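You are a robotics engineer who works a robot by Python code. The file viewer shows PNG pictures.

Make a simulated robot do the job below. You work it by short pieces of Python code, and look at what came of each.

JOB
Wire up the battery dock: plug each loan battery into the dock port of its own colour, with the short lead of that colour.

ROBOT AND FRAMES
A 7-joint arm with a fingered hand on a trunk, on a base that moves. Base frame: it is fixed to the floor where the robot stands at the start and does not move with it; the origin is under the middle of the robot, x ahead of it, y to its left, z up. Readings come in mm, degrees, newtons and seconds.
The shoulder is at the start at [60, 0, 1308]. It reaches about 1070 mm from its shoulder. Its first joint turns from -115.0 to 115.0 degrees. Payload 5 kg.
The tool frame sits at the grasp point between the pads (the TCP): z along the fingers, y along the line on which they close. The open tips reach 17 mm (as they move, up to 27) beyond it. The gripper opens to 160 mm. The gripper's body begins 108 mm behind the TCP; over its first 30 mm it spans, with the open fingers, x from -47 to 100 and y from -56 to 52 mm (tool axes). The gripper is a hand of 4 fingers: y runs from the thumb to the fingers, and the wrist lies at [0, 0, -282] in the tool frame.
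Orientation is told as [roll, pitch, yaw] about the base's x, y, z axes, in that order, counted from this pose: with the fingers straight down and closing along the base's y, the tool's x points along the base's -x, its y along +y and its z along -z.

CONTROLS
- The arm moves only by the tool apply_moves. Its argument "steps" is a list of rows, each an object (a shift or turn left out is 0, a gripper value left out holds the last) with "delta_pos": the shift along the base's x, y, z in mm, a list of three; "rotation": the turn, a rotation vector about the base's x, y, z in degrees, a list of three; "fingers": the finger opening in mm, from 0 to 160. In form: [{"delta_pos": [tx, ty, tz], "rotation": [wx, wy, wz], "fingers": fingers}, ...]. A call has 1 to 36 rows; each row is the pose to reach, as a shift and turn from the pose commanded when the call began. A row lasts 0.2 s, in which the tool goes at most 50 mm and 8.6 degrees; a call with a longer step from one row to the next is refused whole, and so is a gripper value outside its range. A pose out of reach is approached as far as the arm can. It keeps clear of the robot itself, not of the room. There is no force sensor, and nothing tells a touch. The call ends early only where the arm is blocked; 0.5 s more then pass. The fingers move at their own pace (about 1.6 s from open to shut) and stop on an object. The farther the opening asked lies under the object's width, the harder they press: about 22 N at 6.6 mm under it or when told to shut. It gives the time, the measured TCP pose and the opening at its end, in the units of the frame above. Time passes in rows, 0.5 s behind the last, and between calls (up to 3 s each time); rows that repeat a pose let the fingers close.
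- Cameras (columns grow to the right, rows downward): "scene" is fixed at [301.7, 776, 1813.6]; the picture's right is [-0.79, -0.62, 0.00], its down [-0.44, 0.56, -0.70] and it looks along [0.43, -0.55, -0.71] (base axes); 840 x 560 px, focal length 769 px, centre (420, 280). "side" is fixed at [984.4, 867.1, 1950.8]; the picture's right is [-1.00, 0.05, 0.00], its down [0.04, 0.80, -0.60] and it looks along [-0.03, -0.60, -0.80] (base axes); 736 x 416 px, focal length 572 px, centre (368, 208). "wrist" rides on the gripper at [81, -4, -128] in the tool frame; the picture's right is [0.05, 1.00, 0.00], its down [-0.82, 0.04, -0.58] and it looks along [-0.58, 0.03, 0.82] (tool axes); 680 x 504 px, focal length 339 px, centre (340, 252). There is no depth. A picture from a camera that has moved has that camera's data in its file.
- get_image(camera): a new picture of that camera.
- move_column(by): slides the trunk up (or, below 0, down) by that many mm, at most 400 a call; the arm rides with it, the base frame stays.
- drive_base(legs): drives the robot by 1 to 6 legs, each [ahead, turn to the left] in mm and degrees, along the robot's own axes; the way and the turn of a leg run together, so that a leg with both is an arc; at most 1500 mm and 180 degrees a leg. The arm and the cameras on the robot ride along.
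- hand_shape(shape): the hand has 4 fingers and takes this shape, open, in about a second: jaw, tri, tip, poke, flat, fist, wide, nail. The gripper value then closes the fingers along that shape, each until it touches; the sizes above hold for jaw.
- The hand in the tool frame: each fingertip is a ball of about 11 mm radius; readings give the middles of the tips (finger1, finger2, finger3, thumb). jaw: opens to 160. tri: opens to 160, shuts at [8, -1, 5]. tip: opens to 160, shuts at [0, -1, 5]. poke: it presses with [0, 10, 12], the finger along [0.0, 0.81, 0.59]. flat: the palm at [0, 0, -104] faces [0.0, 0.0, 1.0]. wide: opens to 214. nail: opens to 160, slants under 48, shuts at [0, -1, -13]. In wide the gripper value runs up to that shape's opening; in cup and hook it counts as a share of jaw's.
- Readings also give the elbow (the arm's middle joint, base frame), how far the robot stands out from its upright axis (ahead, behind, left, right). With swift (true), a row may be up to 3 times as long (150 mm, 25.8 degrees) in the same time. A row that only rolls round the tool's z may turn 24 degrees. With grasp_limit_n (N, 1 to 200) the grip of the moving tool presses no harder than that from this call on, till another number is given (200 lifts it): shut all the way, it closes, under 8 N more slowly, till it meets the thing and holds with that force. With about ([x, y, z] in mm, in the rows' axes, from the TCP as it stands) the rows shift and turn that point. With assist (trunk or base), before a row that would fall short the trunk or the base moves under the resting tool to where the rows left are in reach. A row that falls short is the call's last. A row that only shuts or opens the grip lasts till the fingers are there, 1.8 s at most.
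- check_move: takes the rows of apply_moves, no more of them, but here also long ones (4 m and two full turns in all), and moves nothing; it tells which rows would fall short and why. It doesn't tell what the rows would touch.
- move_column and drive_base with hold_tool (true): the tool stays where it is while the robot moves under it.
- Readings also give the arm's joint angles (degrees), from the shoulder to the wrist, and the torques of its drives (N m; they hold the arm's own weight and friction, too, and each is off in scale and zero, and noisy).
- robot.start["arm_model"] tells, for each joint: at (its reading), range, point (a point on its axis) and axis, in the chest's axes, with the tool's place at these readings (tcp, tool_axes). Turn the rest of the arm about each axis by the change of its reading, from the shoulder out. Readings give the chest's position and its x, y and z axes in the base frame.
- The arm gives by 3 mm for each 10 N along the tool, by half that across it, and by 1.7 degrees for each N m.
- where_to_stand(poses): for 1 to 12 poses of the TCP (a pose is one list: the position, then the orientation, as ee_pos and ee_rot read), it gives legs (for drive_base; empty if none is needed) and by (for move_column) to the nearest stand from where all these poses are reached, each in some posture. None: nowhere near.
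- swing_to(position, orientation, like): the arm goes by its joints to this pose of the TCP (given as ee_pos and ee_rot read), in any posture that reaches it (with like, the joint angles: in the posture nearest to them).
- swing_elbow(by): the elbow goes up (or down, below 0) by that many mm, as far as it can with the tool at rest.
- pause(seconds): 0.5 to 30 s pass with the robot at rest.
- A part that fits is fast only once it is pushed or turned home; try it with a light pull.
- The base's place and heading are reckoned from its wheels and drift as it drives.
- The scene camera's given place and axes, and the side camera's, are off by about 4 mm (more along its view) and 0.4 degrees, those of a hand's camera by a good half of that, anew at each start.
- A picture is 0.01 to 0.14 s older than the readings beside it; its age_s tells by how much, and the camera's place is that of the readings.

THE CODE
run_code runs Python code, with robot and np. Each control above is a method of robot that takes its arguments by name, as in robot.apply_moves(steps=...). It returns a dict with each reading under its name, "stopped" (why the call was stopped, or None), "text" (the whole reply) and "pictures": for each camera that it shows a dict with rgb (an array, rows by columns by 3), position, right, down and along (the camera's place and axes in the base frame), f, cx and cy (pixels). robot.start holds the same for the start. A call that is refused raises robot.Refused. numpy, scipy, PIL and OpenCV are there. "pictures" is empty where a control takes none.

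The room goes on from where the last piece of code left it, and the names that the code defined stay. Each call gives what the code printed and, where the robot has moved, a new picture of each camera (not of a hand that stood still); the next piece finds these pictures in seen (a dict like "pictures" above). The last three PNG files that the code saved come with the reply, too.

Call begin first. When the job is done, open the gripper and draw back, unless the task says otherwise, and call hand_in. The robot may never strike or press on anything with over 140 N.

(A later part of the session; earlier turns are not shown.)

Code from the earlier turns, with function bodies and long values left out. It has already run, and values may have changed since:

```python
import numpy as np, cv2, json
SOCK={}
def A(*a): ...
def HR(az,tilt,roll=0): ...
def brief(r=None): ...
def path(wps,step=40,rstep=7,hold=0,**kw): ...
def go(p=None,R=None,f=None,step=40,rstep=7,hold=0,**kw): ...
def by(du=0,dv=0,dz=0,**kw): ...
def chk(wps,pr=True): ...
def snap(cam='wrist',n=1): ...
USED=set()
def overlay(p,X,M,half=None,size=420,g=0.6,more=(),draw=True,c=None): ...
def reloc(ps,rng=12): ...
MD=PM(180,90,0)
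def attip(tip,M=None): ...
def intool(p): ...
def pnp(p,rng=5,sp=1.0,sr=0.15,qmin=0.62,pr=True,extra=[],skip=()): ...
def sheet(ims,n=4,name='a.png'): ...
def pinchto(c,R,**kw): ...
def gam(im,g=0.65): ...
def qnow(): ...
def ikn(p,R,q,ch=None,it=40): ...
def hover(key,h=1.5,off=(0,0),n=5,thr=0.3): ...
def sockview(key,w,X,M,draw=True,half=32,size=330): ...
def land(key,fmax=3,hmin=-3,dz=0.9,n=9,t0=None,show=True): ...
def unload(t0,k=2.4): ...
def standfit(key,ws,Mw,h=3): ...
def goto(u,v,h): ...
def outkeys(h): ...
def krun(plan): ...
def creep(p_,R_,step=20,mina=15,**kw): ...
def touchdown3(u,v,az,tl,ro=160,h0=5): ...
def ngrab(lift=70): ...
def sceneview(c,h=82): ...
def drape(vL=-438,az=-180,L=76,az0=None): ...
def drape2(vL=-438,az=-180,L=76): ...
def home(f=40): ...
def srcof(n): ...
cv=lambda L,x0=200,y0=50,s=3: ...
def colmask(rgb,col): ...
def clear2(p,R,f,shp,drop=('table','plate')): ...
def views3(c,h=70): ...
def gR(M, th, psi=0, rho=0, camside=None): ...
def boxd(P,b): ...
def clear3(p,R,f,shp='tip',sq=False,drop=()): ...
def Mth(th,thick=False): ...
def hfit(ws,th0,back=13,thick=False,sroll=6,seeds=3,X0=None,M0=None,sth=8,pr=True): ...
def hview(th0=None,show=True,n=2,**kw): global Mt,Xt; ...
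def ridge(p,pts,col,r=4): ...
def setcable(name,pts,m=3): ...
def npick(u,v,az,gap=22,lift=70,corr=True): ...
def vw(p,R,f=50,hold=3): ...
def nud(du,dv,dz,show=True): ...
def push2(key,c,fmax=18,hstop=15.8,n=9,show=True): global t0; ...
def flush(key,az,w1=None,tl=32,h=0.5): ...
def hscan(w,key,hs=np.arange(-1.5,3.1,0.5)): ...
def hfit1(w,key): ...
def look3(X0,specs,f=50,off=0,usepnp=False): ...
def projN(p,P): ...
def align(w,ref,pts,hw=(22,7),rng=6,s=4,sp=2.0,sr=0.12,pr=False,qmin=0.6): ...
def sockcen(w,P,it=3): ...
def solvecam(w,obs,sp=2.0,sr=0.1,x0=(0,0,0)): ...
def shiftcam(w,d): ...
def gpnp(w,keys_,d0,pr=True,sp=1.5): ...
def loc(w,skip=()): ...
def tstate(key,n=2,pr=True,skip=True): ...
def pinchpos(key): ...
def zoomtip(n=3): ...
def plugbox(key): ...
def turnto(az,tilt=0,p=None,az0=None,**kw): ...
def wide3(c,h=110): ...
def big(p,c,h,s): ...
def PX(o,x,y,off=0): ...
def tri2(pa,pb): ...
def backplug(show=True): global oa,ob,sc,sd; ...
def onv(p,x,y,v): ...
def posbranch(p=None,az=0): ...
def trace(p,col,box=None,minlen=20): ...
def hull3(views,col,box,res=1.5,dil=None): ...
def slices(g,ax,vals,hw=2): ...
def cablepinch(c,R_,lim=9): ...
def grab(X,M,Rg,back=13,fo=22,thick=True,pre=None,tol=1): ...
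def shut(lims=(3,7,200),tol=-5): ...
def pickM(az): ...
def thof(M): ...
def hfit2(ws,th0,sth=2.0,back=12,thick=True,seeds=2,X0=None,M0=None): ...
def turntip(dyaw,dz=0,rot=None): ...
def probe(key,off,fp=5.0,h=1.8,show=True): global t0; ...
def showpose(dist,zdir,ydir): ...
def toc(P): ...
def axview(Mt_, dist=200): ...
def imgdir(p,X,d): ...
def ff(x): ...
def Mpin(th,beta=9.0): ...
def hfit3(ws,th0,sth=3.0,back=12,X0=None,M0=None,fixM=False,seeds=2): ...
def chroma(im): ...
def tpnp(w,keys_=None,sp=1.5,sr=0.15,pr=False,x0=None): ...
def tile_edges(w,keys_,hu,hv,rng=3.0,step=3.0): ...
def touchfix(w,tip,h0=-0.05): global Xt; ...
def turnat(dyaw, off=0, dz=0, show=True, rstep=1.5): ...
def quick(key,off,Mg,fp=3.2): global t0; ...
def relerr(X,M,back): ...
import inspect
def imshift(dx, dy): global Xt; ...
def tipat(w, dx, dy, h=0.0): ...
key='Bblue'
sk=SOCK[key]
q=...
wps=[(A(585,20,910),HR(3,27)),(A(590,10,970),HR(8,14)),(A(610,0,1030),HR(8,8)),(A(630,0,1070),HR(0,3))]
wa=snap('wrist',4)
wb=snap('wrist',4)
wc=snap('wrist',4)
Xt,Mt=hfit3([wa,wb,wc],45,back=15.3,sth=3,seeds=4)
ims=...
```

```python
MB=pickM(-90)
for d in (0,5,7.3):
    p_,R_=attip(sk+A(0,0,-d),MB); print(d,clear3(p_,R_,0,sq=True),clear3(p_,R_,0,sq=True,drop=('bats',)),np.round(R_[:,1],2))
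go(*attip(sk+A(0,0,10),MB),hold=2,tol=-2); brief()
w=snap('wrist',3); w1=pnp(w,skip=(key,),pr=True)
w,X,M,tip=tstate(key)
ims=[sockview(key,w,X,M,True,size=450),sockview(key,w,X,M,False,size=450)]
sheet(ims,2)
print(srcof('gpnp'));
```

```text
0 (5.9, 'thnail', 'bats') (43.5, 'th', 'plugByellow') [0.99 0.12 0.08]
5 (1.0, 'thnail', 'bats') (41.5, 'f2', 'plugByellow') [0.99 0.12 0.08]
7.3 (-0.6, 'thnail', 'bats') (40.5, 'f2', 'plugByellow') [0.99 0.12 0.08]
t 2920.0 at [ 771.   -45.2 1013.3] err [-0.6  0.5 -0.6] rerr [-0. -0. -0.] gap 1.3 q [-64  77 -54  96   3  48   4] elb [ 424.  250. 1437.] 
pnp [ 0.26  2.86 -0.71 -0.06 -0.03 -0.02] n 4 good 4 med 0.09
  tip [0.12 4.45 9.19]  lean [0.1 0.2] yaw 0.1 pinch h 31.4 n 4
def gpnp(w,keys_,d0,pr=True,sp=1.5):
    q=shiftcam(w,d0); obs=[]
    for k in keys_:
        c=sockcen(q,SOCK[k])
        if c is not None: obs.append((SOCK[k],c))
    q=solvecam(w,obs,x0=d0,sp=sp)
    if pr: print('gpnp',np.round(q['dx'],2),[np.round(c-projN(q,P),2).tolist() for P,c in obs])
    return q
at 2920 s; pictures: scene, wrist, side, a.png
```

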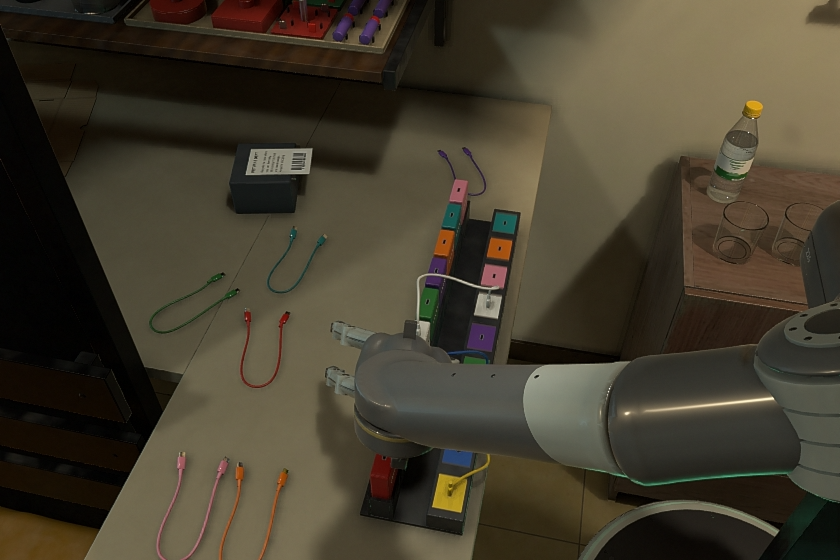

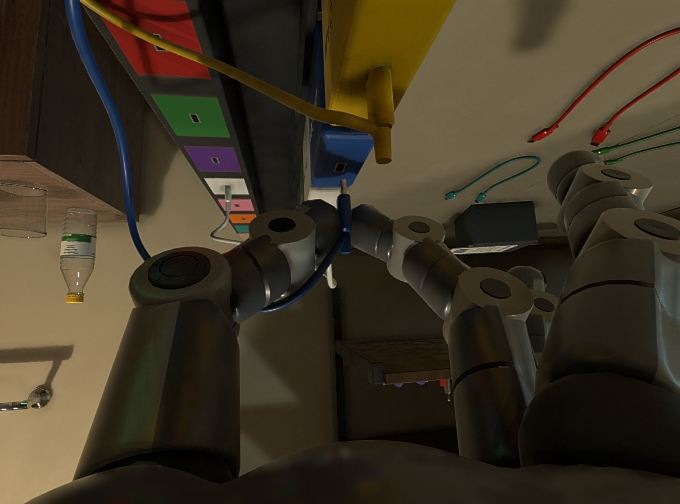

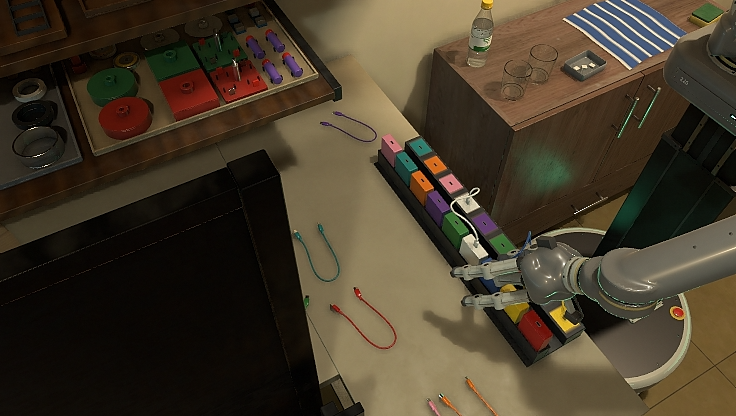

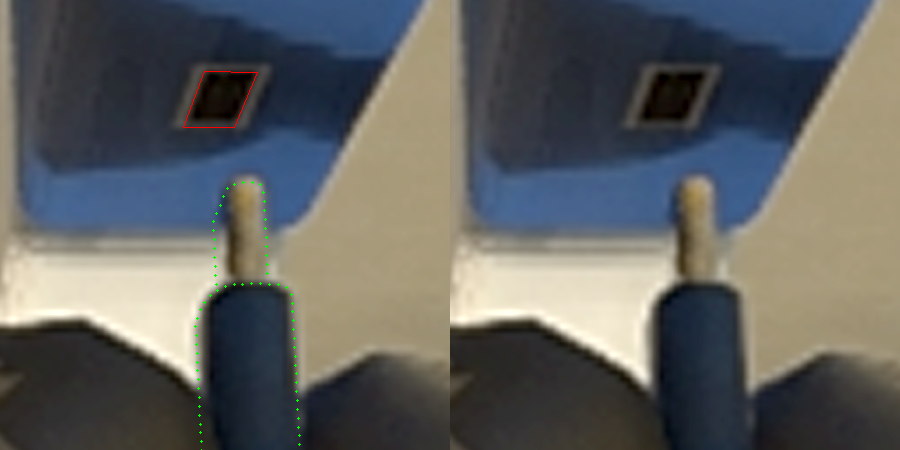

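```python
w=snap('wrist',3); w1=pnp(w,pr=True); w2=tpnp(w,pr=True,x0=A(0.3,2.5,-0.7),sp=3)
w,X,M,tip=hover(key,h=3.0)
w_=snap('wrist',3); w1=pnp(w_,skip=(key,),pr=True); w2=tpnp(w_,pr=True,x0=w1['position']-w_['position'],sp=3)
ims=[sockview(key,w,X,M,True,size=450),sockview(key,w,X,M,False,size=450)]
sheet(ims,2)
```

```text
pnp [ 0.1   2.75 -0.72 -0.06 -0.08 -0.02] n 5 good 5 med 0.07
tpnp [ 0.58  2.84 -0.4  -0.02  0.01 -0.12] 176 rms 0.09
  tip [0.12 4.44 9.2 ]  lean [0.1 0.2] yaw 0.1 pinch h 31.4 n 4
  tip [0.93 0.76 3.  ]  lean [0.1 0.2] yaw 0.1 pinch h 25.2 n 4
  tip [-0.4  -0.89  3.52]  lean [0.  0.1] yaw 0.1 pinch h 25.7 n 4
  tip [-0.38 -1.03  2.85]  lean [0.  0.2] yaw 0.1 pinch h 25.0 n 4
  tip [ 0.66 -0.41  2.19]  lean [0.  0.1] yaw 0.1 pinch h 24.4 n 4
pnp [ 0.28  1.78 -1.91 -0.05 -0.04  0.01] n 4 good 4 med 0.03
tpnp [ 1.13  2.83 -0.45  0.08  0.01 -0.13] 170 rms 0.09
at 2924 s; pictures: scene, wrist, side, a.png
```

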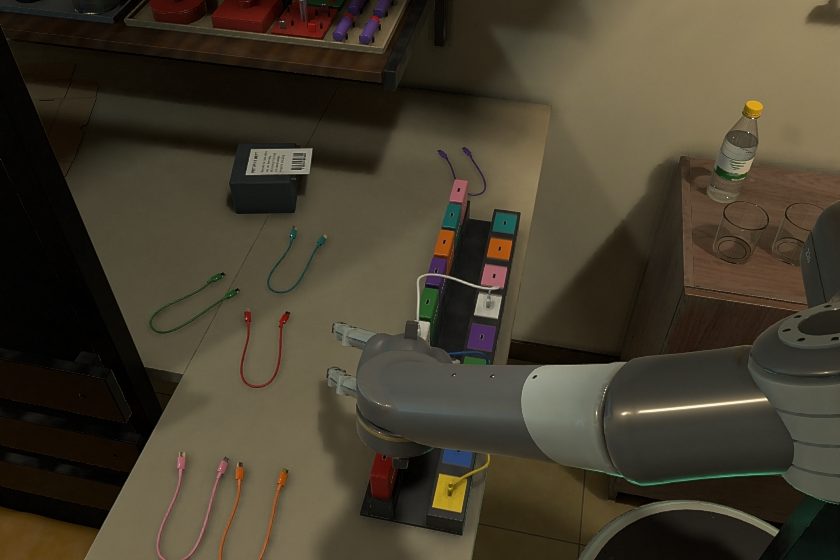

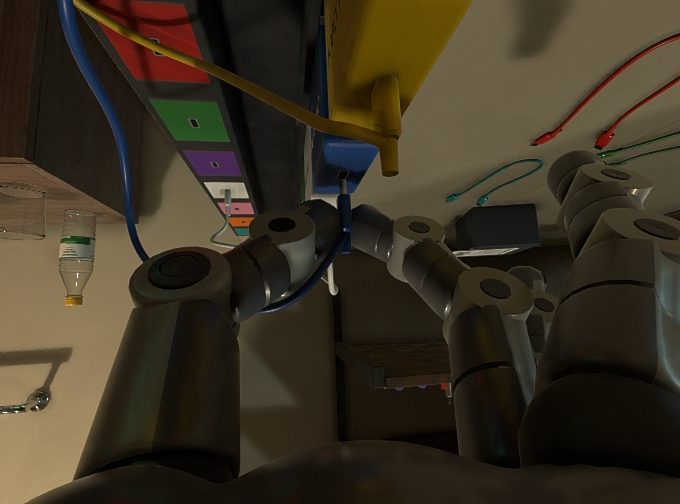

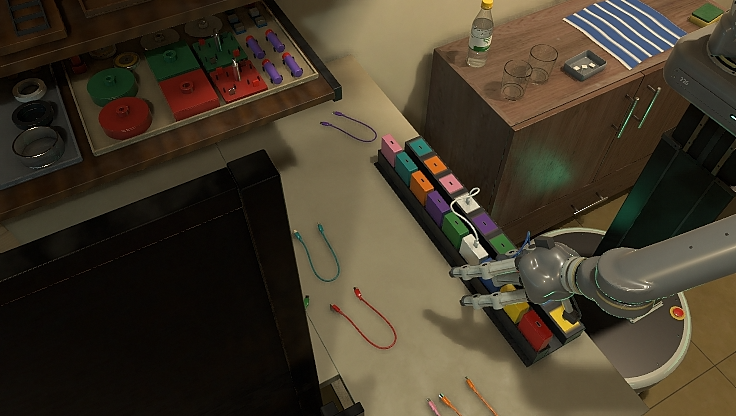

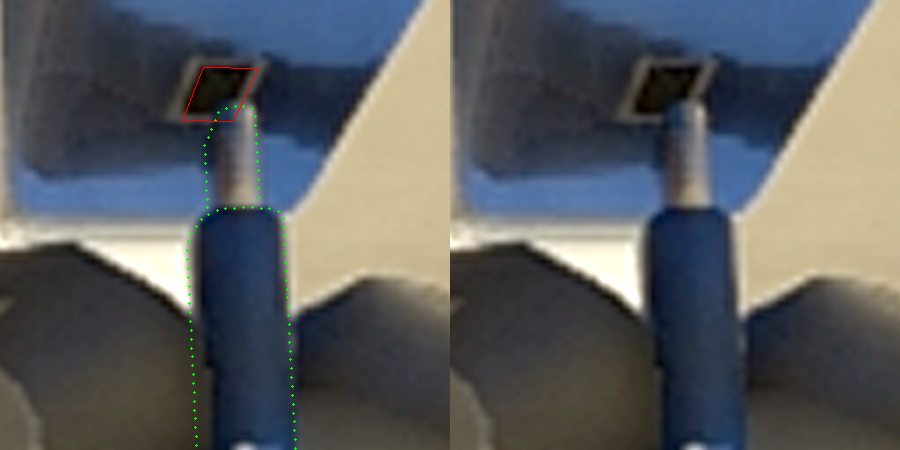

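```python
def LOC(w,skip): return tpnp(w,x0=A(0.8,2.8,-0.4),sp=3)
w,X,M,tip=hover(key,h=2.2,n=6)
ims=[sockview(key,w,X,M,True)]
w,X,M,tip,F,t0=land(key,fmax=3,hmin=-2.5,dz=0.8,n=7)
sheet(ims,4)
```

```text
tip [-0.35  1.04  4.22]  lean [0.1 0.1] yaw -0.0 pinch h 26.4 n 171
  tip [ 0.55 -0.73  2.1 ]  lean [0.1 0.1] yaw -0.0 pinch h 24.3 n 169
  tip [ 0.3  -0.39  2.17]  lean [0.1 0.1] yaw -0.0 pinch h 24.4 n 167
  tip [0.17 0.81 2.02]  lean [0.1 0.1] yaw -0.0 pinch h 24.2 n 170
  tip [-0.66  0.79  2.51]  lean [0.1 0. ] yaw -0.0 pinch h 24.7 n 166
  tip [-0.1  -0.27  2.09]  lean [0.1 0. ] yaw -0.0 pinch h 24.3 n 168
F [0.  0.2 0.3]  tip [-0.05 -0.98  1.09]  lean [0.1 0.1] yaw -0.0 pinch h 23.3 n 167
F [0.1 0.3 0.3]  tip [-0.01 -0.94  1.11]  lean [0.1 0.1] yaw -0.0 pinch h 23.3 n 166
F [0.2 0.1 1.2]  tip [ 0.1  -0.78  0.14]  lean [0.1 0.1] yaw -0.0 pinch h 22.3 n 169
F [0.3 0.  2.2]  tip [ 0.09 -0.68 -0.63]  lean [0.1 0.1] yaw -0.0 pinch h 21.6 n 168
F [ 0.4 -0.3  2.9]  tip [ 0.16 -0.48 -1.09]  lean [0.1 0. ] yaw -0.0 pinch h 21.1 n 173
F [ 0.1 -0.6  4.8]  tip [ 0.15 -0.36 -1.87]  lean [0.1 0.1] yaw -0.0 pinch h 20.3 n 172
at 2938 s; pictures: scene, wrist, side, a.png
```

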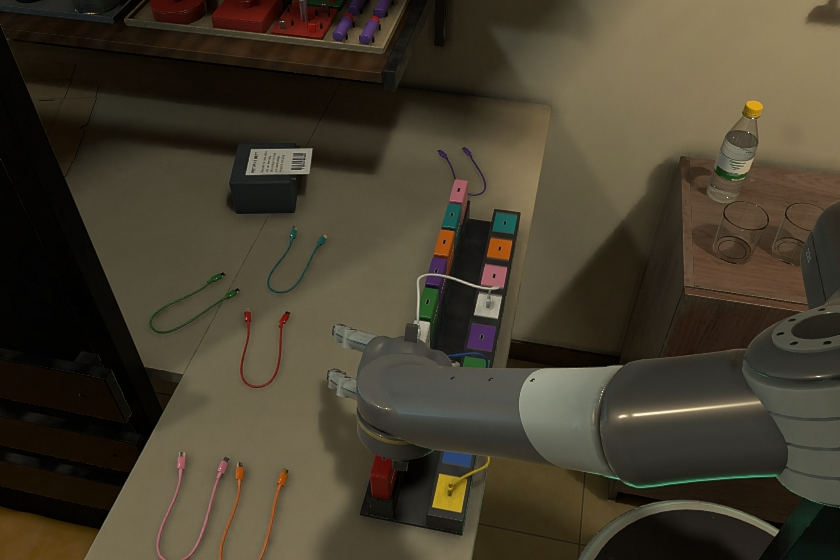

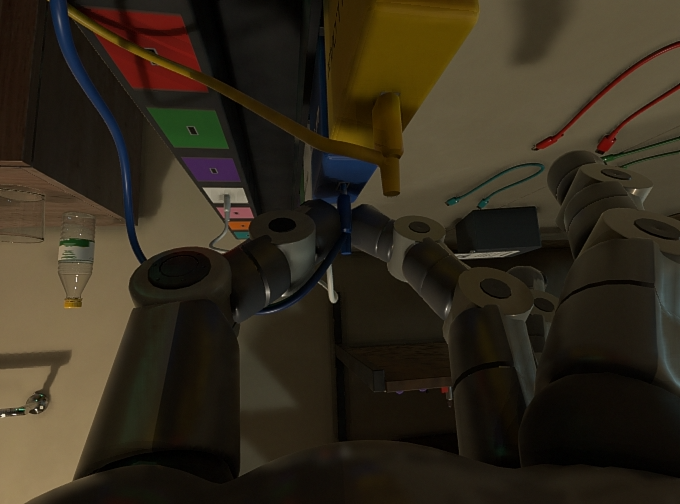

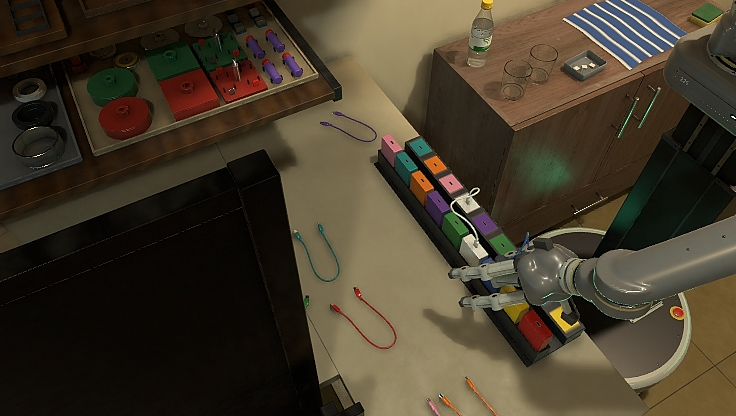

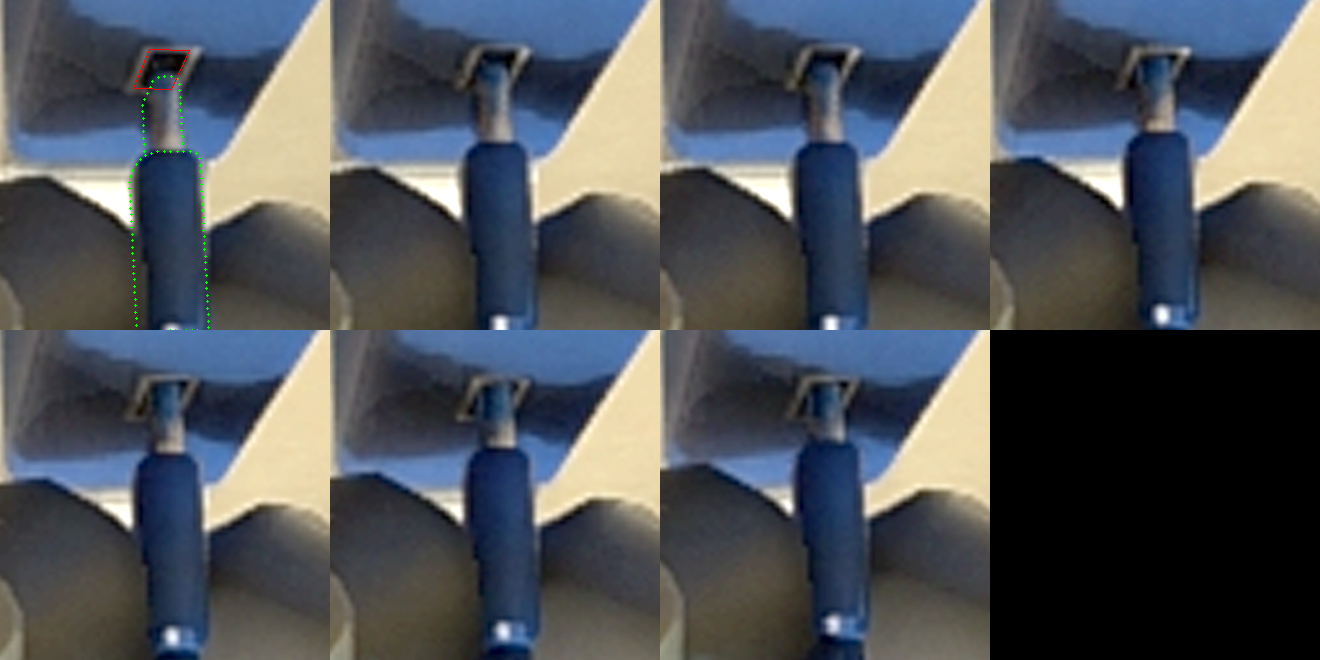

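```python
def drive(tip,n=10,fmax=14,hmin=-6.6,tgt=(0,0),dz=1.0):
    for i in range(n):
        lat=np.clip((np.array(tgt)-tip[:2])*0.4,-0.3,0.3)
        try: F,tip=nud(round(lat[0],2),round(lat[1],2),-dz,show=bool(i%2))
        except RuntimeError as e: print(e); break
        if F[2]>fmax or tip[2]<hmin: break
    w,X,M,tip=tstate(key,pr=False); ims.append(sockview(key,w,X,M,True)); return tip
ims=[]
tip=drive(tip,n=9,fmax=13.5)
sheet(ims,3)
```

```text
cmd -0.06 0.14 -1.0 F [ 0.2 -0.4  4.8]  tip [ 0.15 -0.4  -1.95]  lean [0.1 0.1] yaw -0.0 pinch h 20.2 n 173
cmd -0.06 0.16 -1.0 F [-0.2 -0.6  6.7]  tip [ 0.13 -0.4  -2.39]  lean [0.1 0.1] yaw -0.0 pinch h 19.8 n 174
cmd -0.05 0.16 -1.0 F [-0.3 -0.8  8. ]  tip [ 0.2  -0.52 -3.38]  lean [0.1 0.1] yaw -0.0 pinch h 18.8 n 174
cmd -0.08 0.21 -1.0 F [-0.2 -0.9  8.7]  tip [ 0.26 -0.62 -3.86]  lean [0.1 0.1] yaw -0.0 pinch h 18.3 n 174
cmd -0.1 0.25 -1.0 F [ 0.  -1.7 10.3]  tip [ 0.15 -0.18 -4.72]  lean [0.1 0.2] yaw -0.0 pinch h 17.5 n 173
cmd -0.06 0.07 -1.0 F [ 0.4 -1.6 11.3]  tip [-0.12 -0.23 -5.2 ]  lean [0.  0.2] yaw 0.0 pinch h 17.0 n 170
cmd 0.05 0.09 -1.0 F [ 0.1 -1.3 13.1]  tip [ 0.01 -0.42 -5.51]  lean [0.  0.3] yaw 0.0 pinch h 16.7 n 170
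cmd -0.01 0.17 -1.0 F [ 1. -1. 14.]  tip [-0.37 -0.59 -5.67]  lean [-0.   0.2] yaw 0.0 pinch h 16.5 n 174
at 2960 s; pictures: scene, wrist, side, a.png
```

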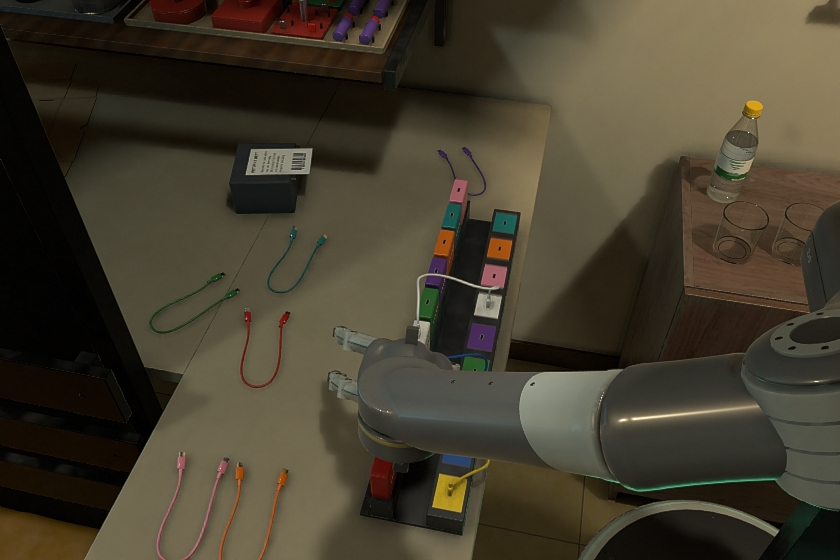

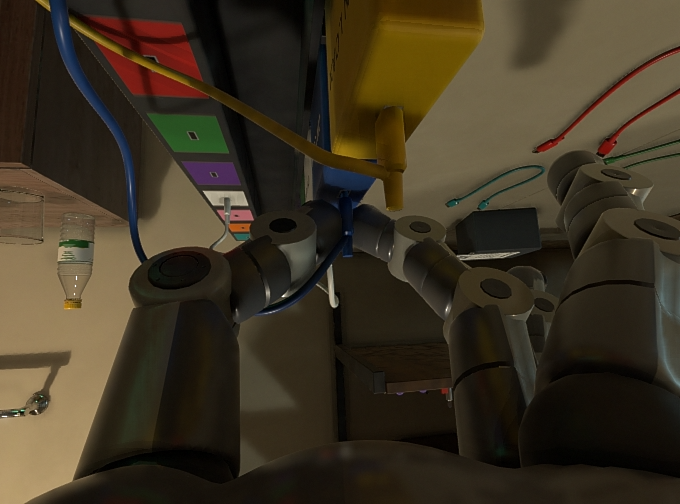

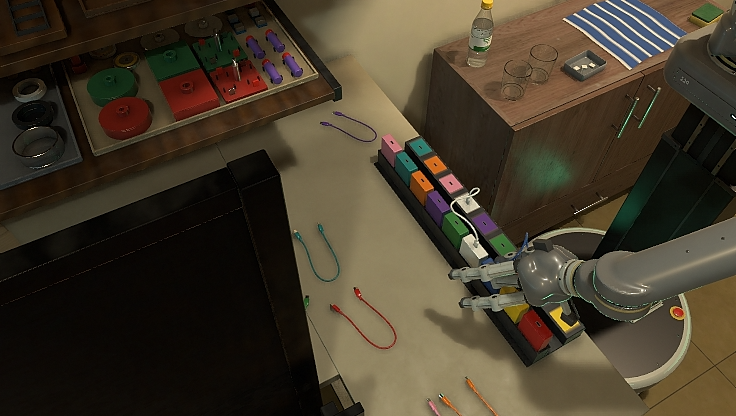

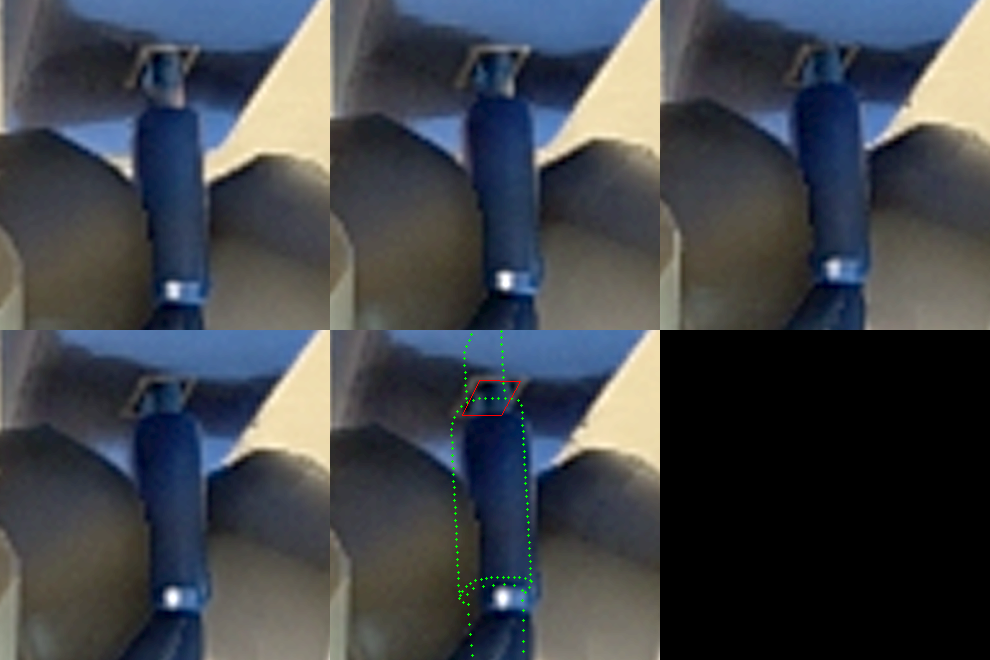

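```python
ims=[]
unload(t0); go(f=14,hold=3,tol=-10)
w=LOC(snap('wrist',3),()); X1,M1=standfit(key,[w],MB,h=3); ims.append(overlay(w,X1,M1,size=330,half=35))
by(0,0,5,tol=-10)
pinchto(sk+A(0,0,25),HR(-90,22),f=14,tol=-10,hold=2)
w=tpnp(snap('wrist',3),x0=A(0.5,2,-0.4),sp=3,pr=True); X1,M1=standfit(key,[w],MB,h=3); ims.append(overlay(w,X1,M1,size=330,half=35))
d0=w['dx'][:3]
def LOC(w,skip): return tpnp(w,x0=d0,sp=3)
sheet(ims,3)
```

```text
unloaded F [ 0.2  0.  -0.4]
stand 0.64 X [-0.2  2.3  5.6] lean [-3.7 21.8] yaw 5.5
tpnp [ 1.42  1.09 -0.91  0.11  0.03 -0.29] 193 rms 0.12
stand 0.53 X [-0.2  0.2  5.1] lean [-0.4  3.5] yaw 5.5
at 2967 s; pictures: scene, wrist, side, a.png
```

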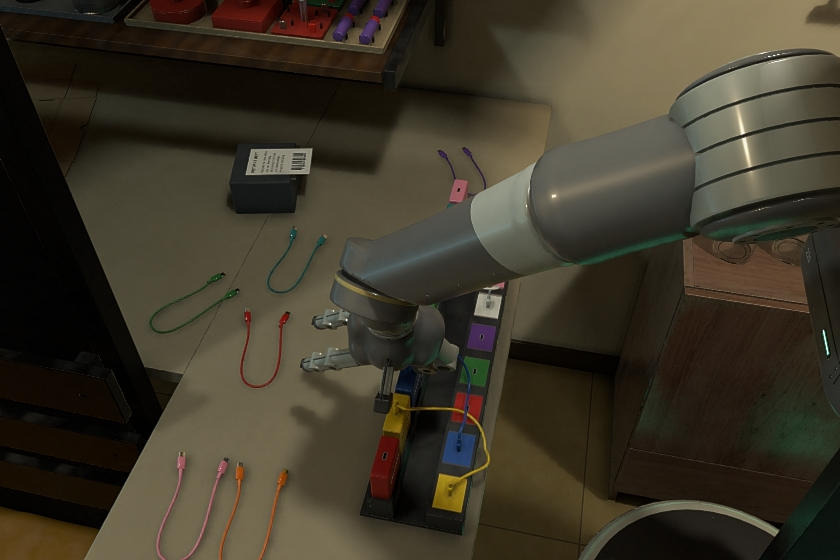

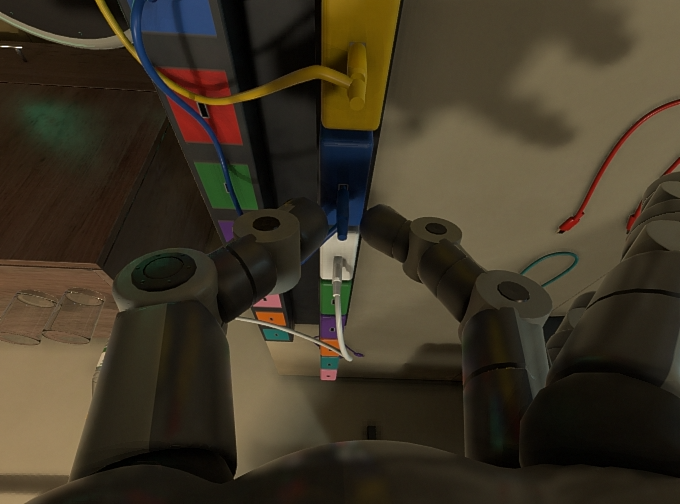

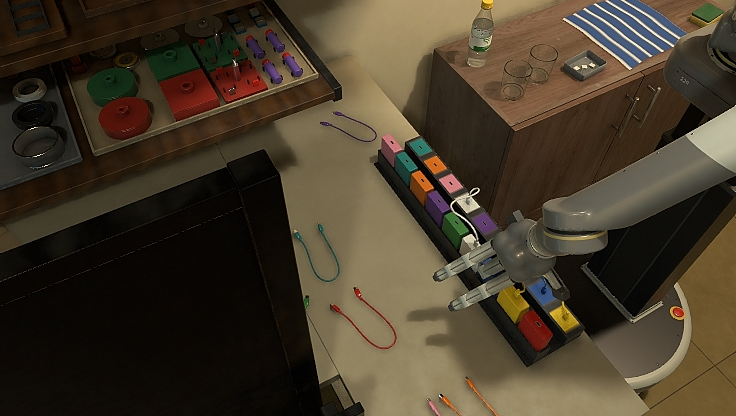

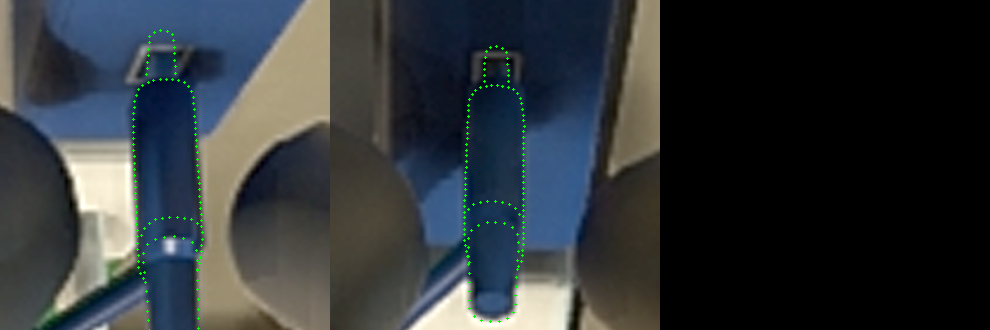

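```python
ims=[]
push2(key,A(0,-0.8,24.0),hstop=16.5,fmax=17,n=12)
sheet(ims,4)
```

```text
pinch [ 0.02 -1.03 23.34]
shut [-0.1 -0.9 23.1] 0.1
 F [-0.2 -0.5  2.7] pinch [ 0.1 -0.9 22.8] 0.1
 F [ 0.1 -1.4  6.4] pinch [ 0.3 -0.3 22.2] 0.1
 F [ 0.7 -1.1  8.6] pinch [ 0.2 -0.7 22. ] 0.1
 F [ 0.2 -1.  11. ] pinch [ 0.6 -1.1 21.7] 0.1
 F [ 0.5 -1.6 11.7] pinch [ 0.3 -0.7 21.7] 0.1
 F [-0.3 -1.3  9. ] pinch [ 0.7  0.1 19.6] 0.1
 F [ 0.  -1.4  9.8] pinch [ 0.4 -0.6 18.7] 0.1
 F [ 0.2 -1.9 11.1] pinch [ 0.1 -0.4 18.6] 0.1
 F [-0.7 -2.7 13.5] pinch [ 0.6 -0.5 18.3] 0.1
 F [-0.1 -2.6 15.7] pinch [ 0.3 -0.7 17.9] 0.1
OFF by [ 1.02 -1.4  10.03]
Traceback (most recent call last):
  File "code413", line 2, in <module>
    push2(key,A(0,-0.8,24.0),hstop=16.5,fmax=17,n=12)
    ~~~~~^^^^^^^^^^^^^^^^^^^^^^^^^^^^^^^^^^^^^^^^^^^^
  File "code270", line 12, in push2
    by(lat[0],lat[1],-1.8 if i<2 else -1.3,tol=-10,hold=3); F=force(tq(3)-t0)
    ~~^^^^^^^^^^^^^^^^^^^^^^^^^^^^^^^^^^^^^^^^^^^^^^^^^^^^
RuntimeError: off
at 2992 s; pictures: scene, wrist, side
```

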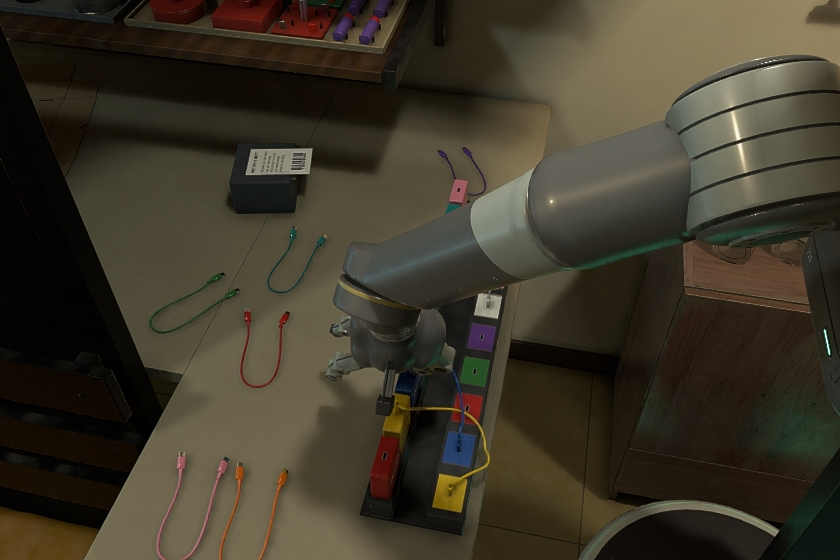

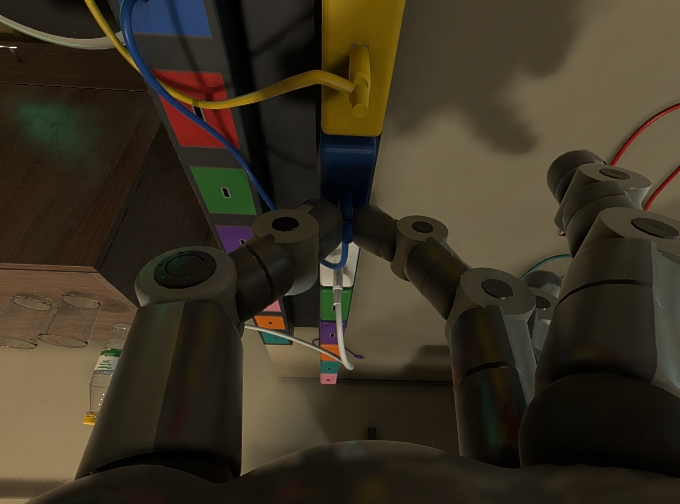

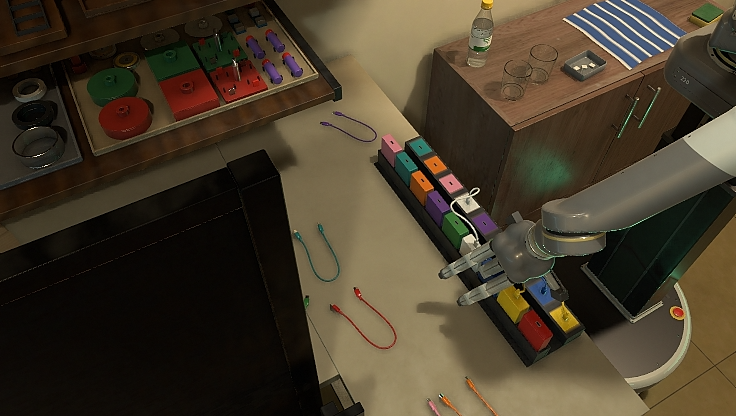

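```python
by(0,0,6,tol=-10,hold=1); unload(t0); go(f=18,hold=3,tol=-10)
w=LOC(snap('wrist',3),()); ims.append(sockview(key,w,sk,MD,False,half=40))
X1,M1=standfit(key,[w],MB,h=0.5); ims.append(overlay(w,X1,M1,size=330,half=35))
ims.append(overlay(w,SOCK['Byellow'],MD,size=330,half=45,draw=False))
sheet(ims,4)
```

```text
unloaded F [ 0.3 -1.3  0.8]
stand 0.49 X [-0.2  0.   0.2] lean [ 0.3 -0.9] yaw -1.2
at 2998 s; pictures: scene, wrist, side, a.png
```

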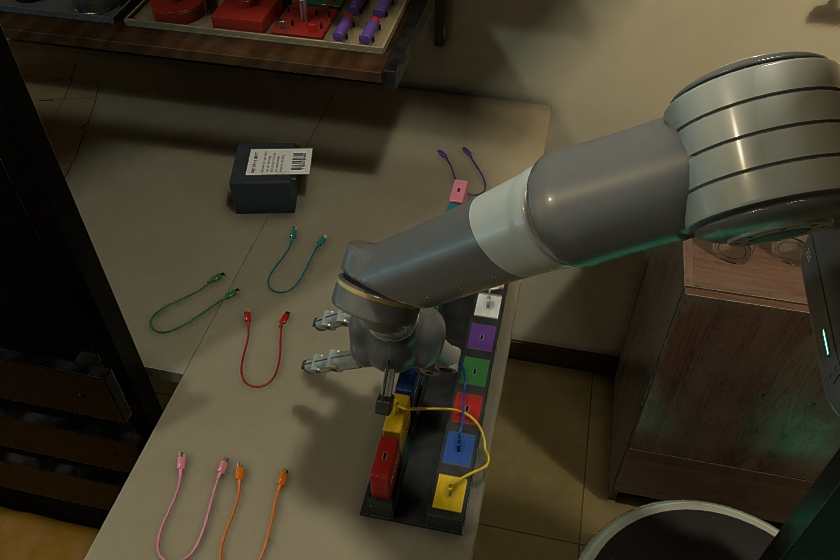

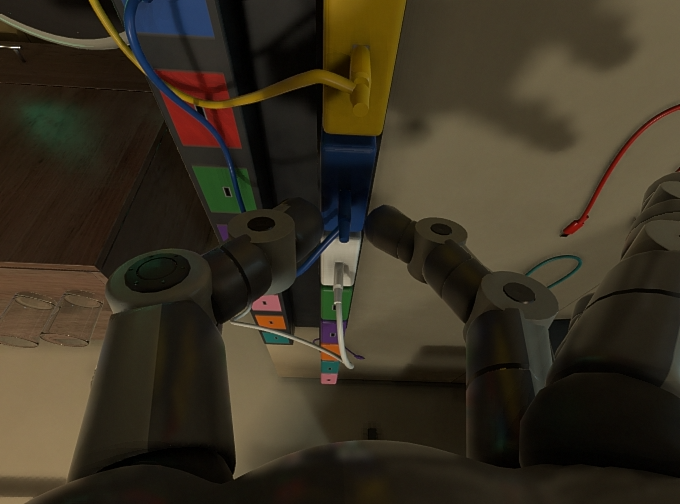

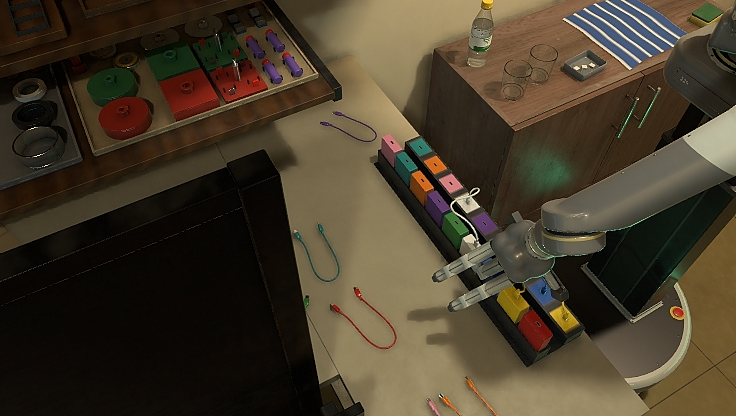

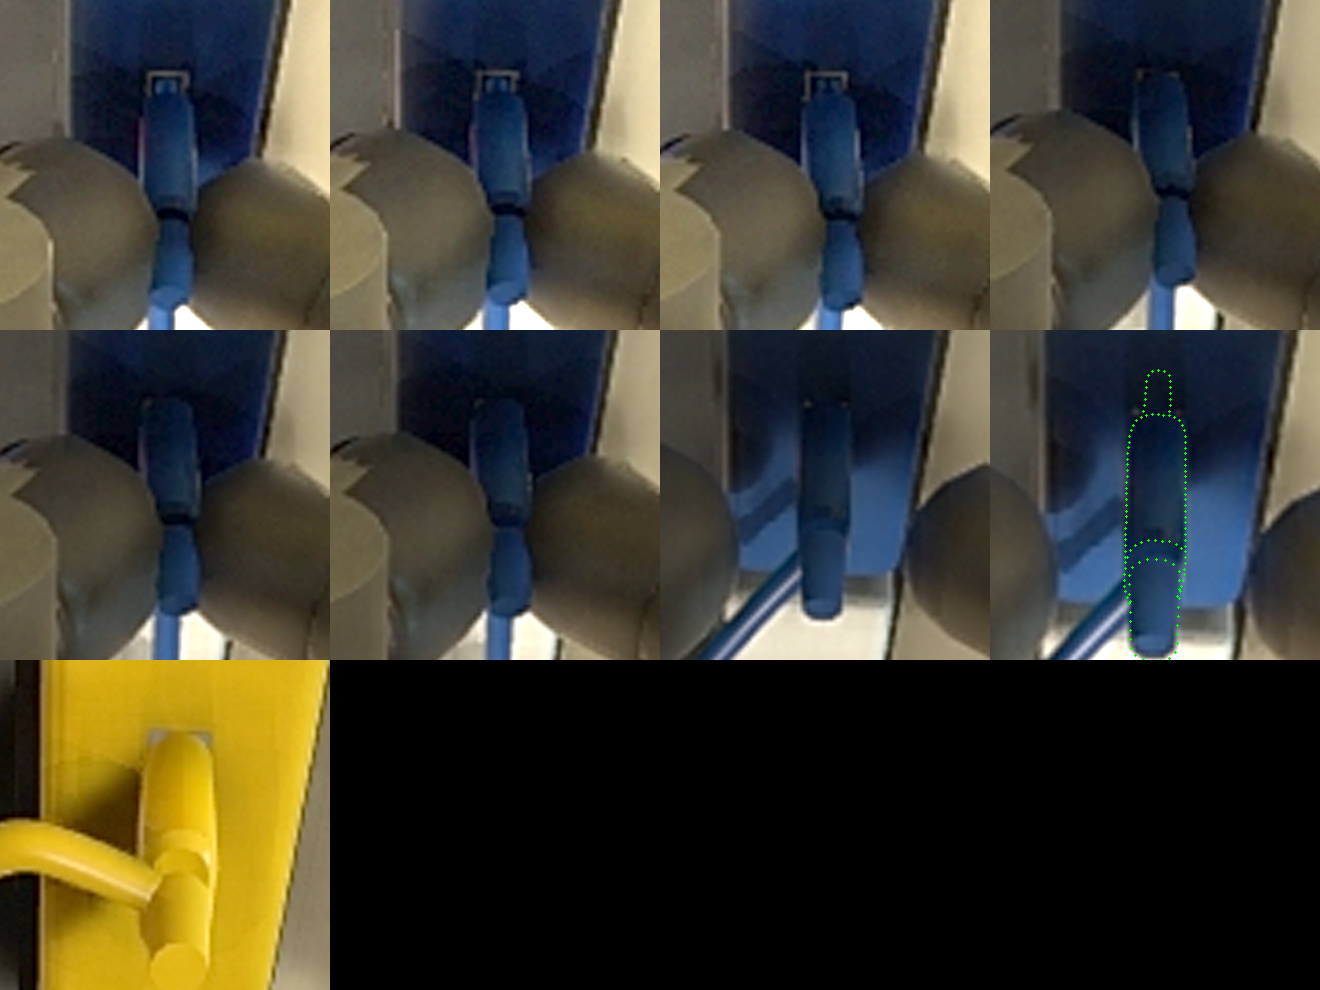

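```python
USED.add(key); plugbox(key); LOC=None
by(0,15,35,tol=-3); by(0,20,60); go(f=40)
go(A(720,-30,1130),HR(-45,10)); go(A(700,-80,1130),HR(0,5),hold=2); brief()
```

```text
t 3003.9 at [ 699.9  -78.8 1130.9] err [-0.1  1.2  0.9] rerr [-0.2 -0.1  0.1] gap 40.2 q [ -10   24  -11  122    1   34 -107] elb [ 421.  -51. 1712.]
at 3004 s; pictures: scene, wrist, side
```

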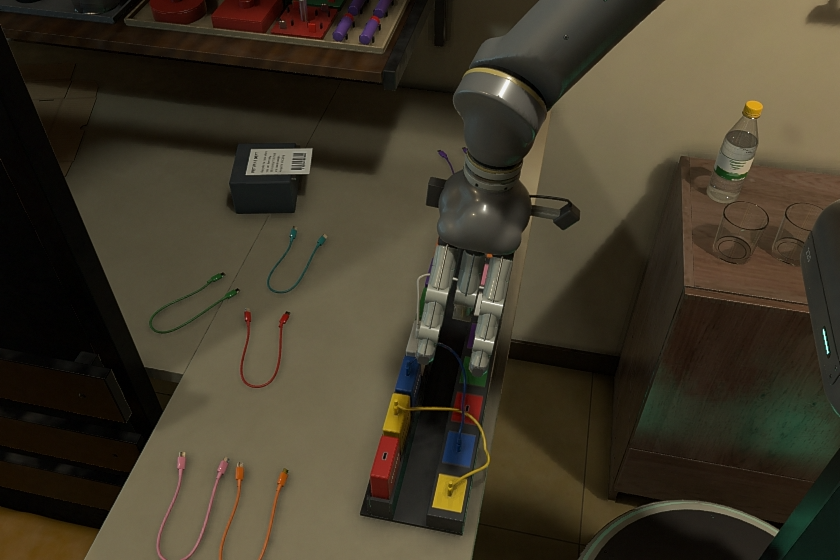

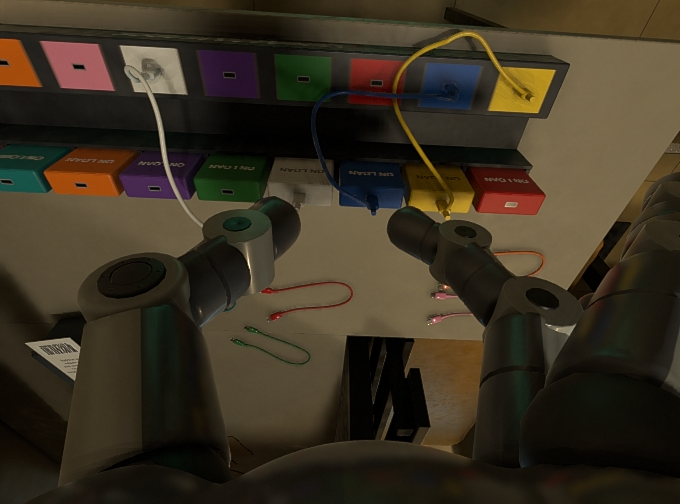

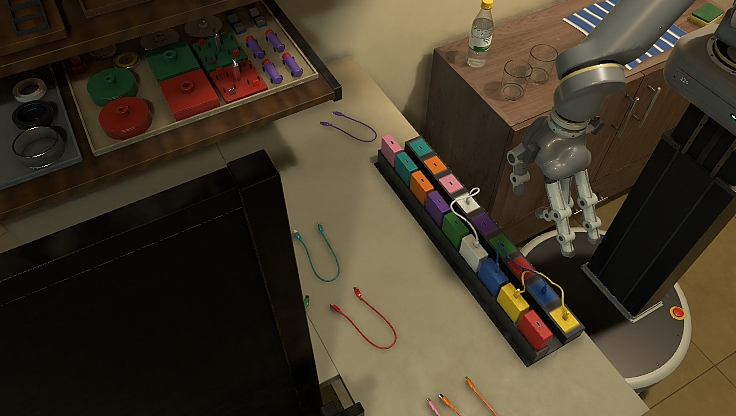

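```python
print(srcof('tricurve')); print(srcof('setcable')); print(srcof('hull3')); print(srcof('npick')); print(srcof('omap')); print(srcof('cablepinch')); print(srcof('goto')); print(srcof('reloc'))
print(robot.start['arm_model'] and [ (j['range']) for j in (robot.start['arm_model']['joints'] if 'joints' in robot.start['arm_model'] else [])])
```

```text
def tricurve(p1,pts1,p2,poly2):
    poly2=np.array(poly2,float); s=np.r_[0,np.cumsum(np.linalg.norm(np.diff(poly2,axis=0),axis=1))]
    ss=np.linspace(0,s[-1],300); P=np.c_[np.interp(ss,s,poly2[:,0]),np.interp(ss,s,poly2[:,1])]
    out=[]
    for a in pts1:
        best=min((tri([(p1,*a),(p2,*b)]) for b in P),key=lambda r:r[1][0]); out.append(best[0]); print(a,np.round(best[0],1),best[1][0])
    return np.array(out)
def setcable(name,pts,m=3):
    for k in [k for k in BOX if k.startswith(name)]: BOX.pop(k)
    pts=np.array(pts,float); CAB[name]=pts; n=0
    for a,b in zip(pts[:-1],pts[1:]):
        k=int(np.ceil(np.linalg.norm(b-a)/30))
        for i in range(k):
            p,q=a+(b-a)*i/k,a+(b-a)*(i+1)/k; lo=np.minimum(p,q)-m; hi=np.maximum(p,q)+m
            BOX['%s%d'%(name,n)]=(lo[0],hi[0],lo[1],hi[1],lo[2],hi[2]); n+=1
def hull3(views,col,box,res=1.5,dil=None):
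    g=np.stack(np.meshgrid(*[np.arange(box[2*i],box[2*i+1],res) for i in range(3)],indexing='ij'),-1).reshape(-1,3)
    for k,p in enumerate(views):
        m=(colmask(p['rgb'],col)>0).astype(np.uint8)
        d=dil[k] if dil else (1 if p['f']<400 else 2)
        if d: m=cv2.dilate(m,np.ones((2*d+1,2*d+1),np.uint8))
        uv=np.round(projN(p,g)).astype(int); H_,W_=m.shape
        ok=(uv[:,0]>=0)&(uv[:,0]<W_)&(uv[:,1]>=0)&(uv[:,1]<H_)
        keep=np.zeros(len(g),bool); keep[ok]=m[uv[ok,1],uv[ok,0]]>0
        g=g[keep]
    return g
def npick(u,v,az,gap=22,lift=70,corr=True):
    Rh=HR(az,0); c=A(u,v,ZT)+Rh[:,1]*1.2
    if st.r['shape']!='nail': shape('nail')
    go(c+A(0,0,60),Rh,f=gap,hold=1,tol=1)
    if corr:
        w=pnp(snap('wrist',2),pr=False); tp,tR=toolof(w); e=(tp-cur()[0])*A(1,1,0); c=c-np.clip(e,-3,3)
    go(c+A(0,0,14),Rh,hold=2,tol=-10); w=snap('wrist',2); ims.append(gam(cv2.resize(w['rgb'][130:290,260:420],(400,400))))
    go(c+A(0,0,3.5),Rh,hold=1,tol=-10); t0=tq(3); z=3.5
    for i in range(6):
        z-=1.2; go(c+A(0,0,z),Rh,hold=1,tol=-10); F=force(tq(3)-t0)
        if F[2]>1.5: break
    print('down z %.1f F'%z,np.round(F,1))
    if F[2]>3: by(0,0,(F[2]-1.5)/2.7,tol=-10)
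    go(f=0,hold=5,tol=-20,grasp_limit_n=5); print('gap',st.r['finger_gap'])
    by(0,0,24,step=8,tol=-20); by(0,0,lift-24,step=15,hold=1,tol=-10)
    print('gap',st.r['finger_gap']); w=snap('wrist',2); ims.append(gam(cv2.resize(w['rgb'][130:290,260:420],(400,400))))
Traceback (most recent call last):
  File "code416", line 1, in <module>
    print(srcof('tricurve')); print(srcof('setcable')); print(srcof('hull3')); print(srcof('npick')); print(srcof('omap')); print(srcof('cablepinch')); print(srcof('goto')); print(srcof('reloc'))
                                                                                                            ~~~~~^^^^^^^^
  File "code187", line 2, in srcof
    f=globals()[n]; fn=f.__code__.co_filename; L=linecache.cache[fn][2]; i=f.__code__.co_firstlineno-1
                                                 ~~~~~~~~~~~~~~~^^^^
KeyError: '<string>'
at 3004 s; pictures: none, as the robot has not moved
```

```python
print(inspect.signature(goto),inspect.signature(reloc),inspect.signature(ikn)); print(str(robot.start['arm_model'])[:900])
vs=[]
for p_,R_ in ((A(740,-40,1110),HR(0,0)),(A(720,40,1110),HR(-60,5)),(A(720,-120,1110),HR(50,5))):
    go(p_,R_,f=70,hold=3); vs.append(pnp(snap('wrist',3),pr=True))
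def cloud(vs,col,box):
    g=hull3(vs,col,box,res=2.0)
    return g
ims=[gam(np.asarray(v['rgb']),0.7) for v in vs]
sheet(ims,2)
```

```text
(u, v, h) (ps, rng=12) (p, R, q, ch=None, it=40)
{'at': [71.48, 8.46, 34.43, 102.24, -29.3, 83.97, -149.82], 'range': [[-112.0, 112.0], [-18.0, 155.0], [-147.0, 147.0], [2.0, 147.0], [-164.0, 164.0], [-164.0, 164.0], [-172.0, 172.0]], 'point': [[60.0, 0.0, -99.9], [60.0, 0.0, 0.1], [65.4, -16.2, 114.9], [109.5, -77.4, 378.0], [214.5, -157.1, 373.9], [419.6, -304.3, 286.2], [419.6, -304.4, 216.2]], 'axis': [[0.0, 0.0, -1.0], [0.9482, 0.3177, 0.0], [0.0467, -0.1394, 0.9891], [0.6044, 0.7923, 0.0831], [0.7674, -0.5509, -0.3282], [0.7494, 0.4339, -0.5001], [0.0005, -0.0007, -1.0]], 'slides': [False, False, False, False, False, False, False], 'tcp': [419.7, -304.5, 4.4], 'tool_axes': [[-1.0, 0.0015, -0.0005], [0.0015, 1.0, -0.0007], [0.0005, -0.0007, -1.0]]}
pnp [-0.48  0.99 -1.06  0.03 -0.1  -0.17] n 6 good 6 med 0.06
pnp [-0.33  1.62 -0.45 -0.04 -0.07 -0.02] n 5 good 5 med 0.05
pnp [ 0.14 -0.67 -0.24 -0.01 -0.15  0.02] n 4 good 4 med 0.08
at 3012 s; pictures: scene, wrist, side, a.png
```

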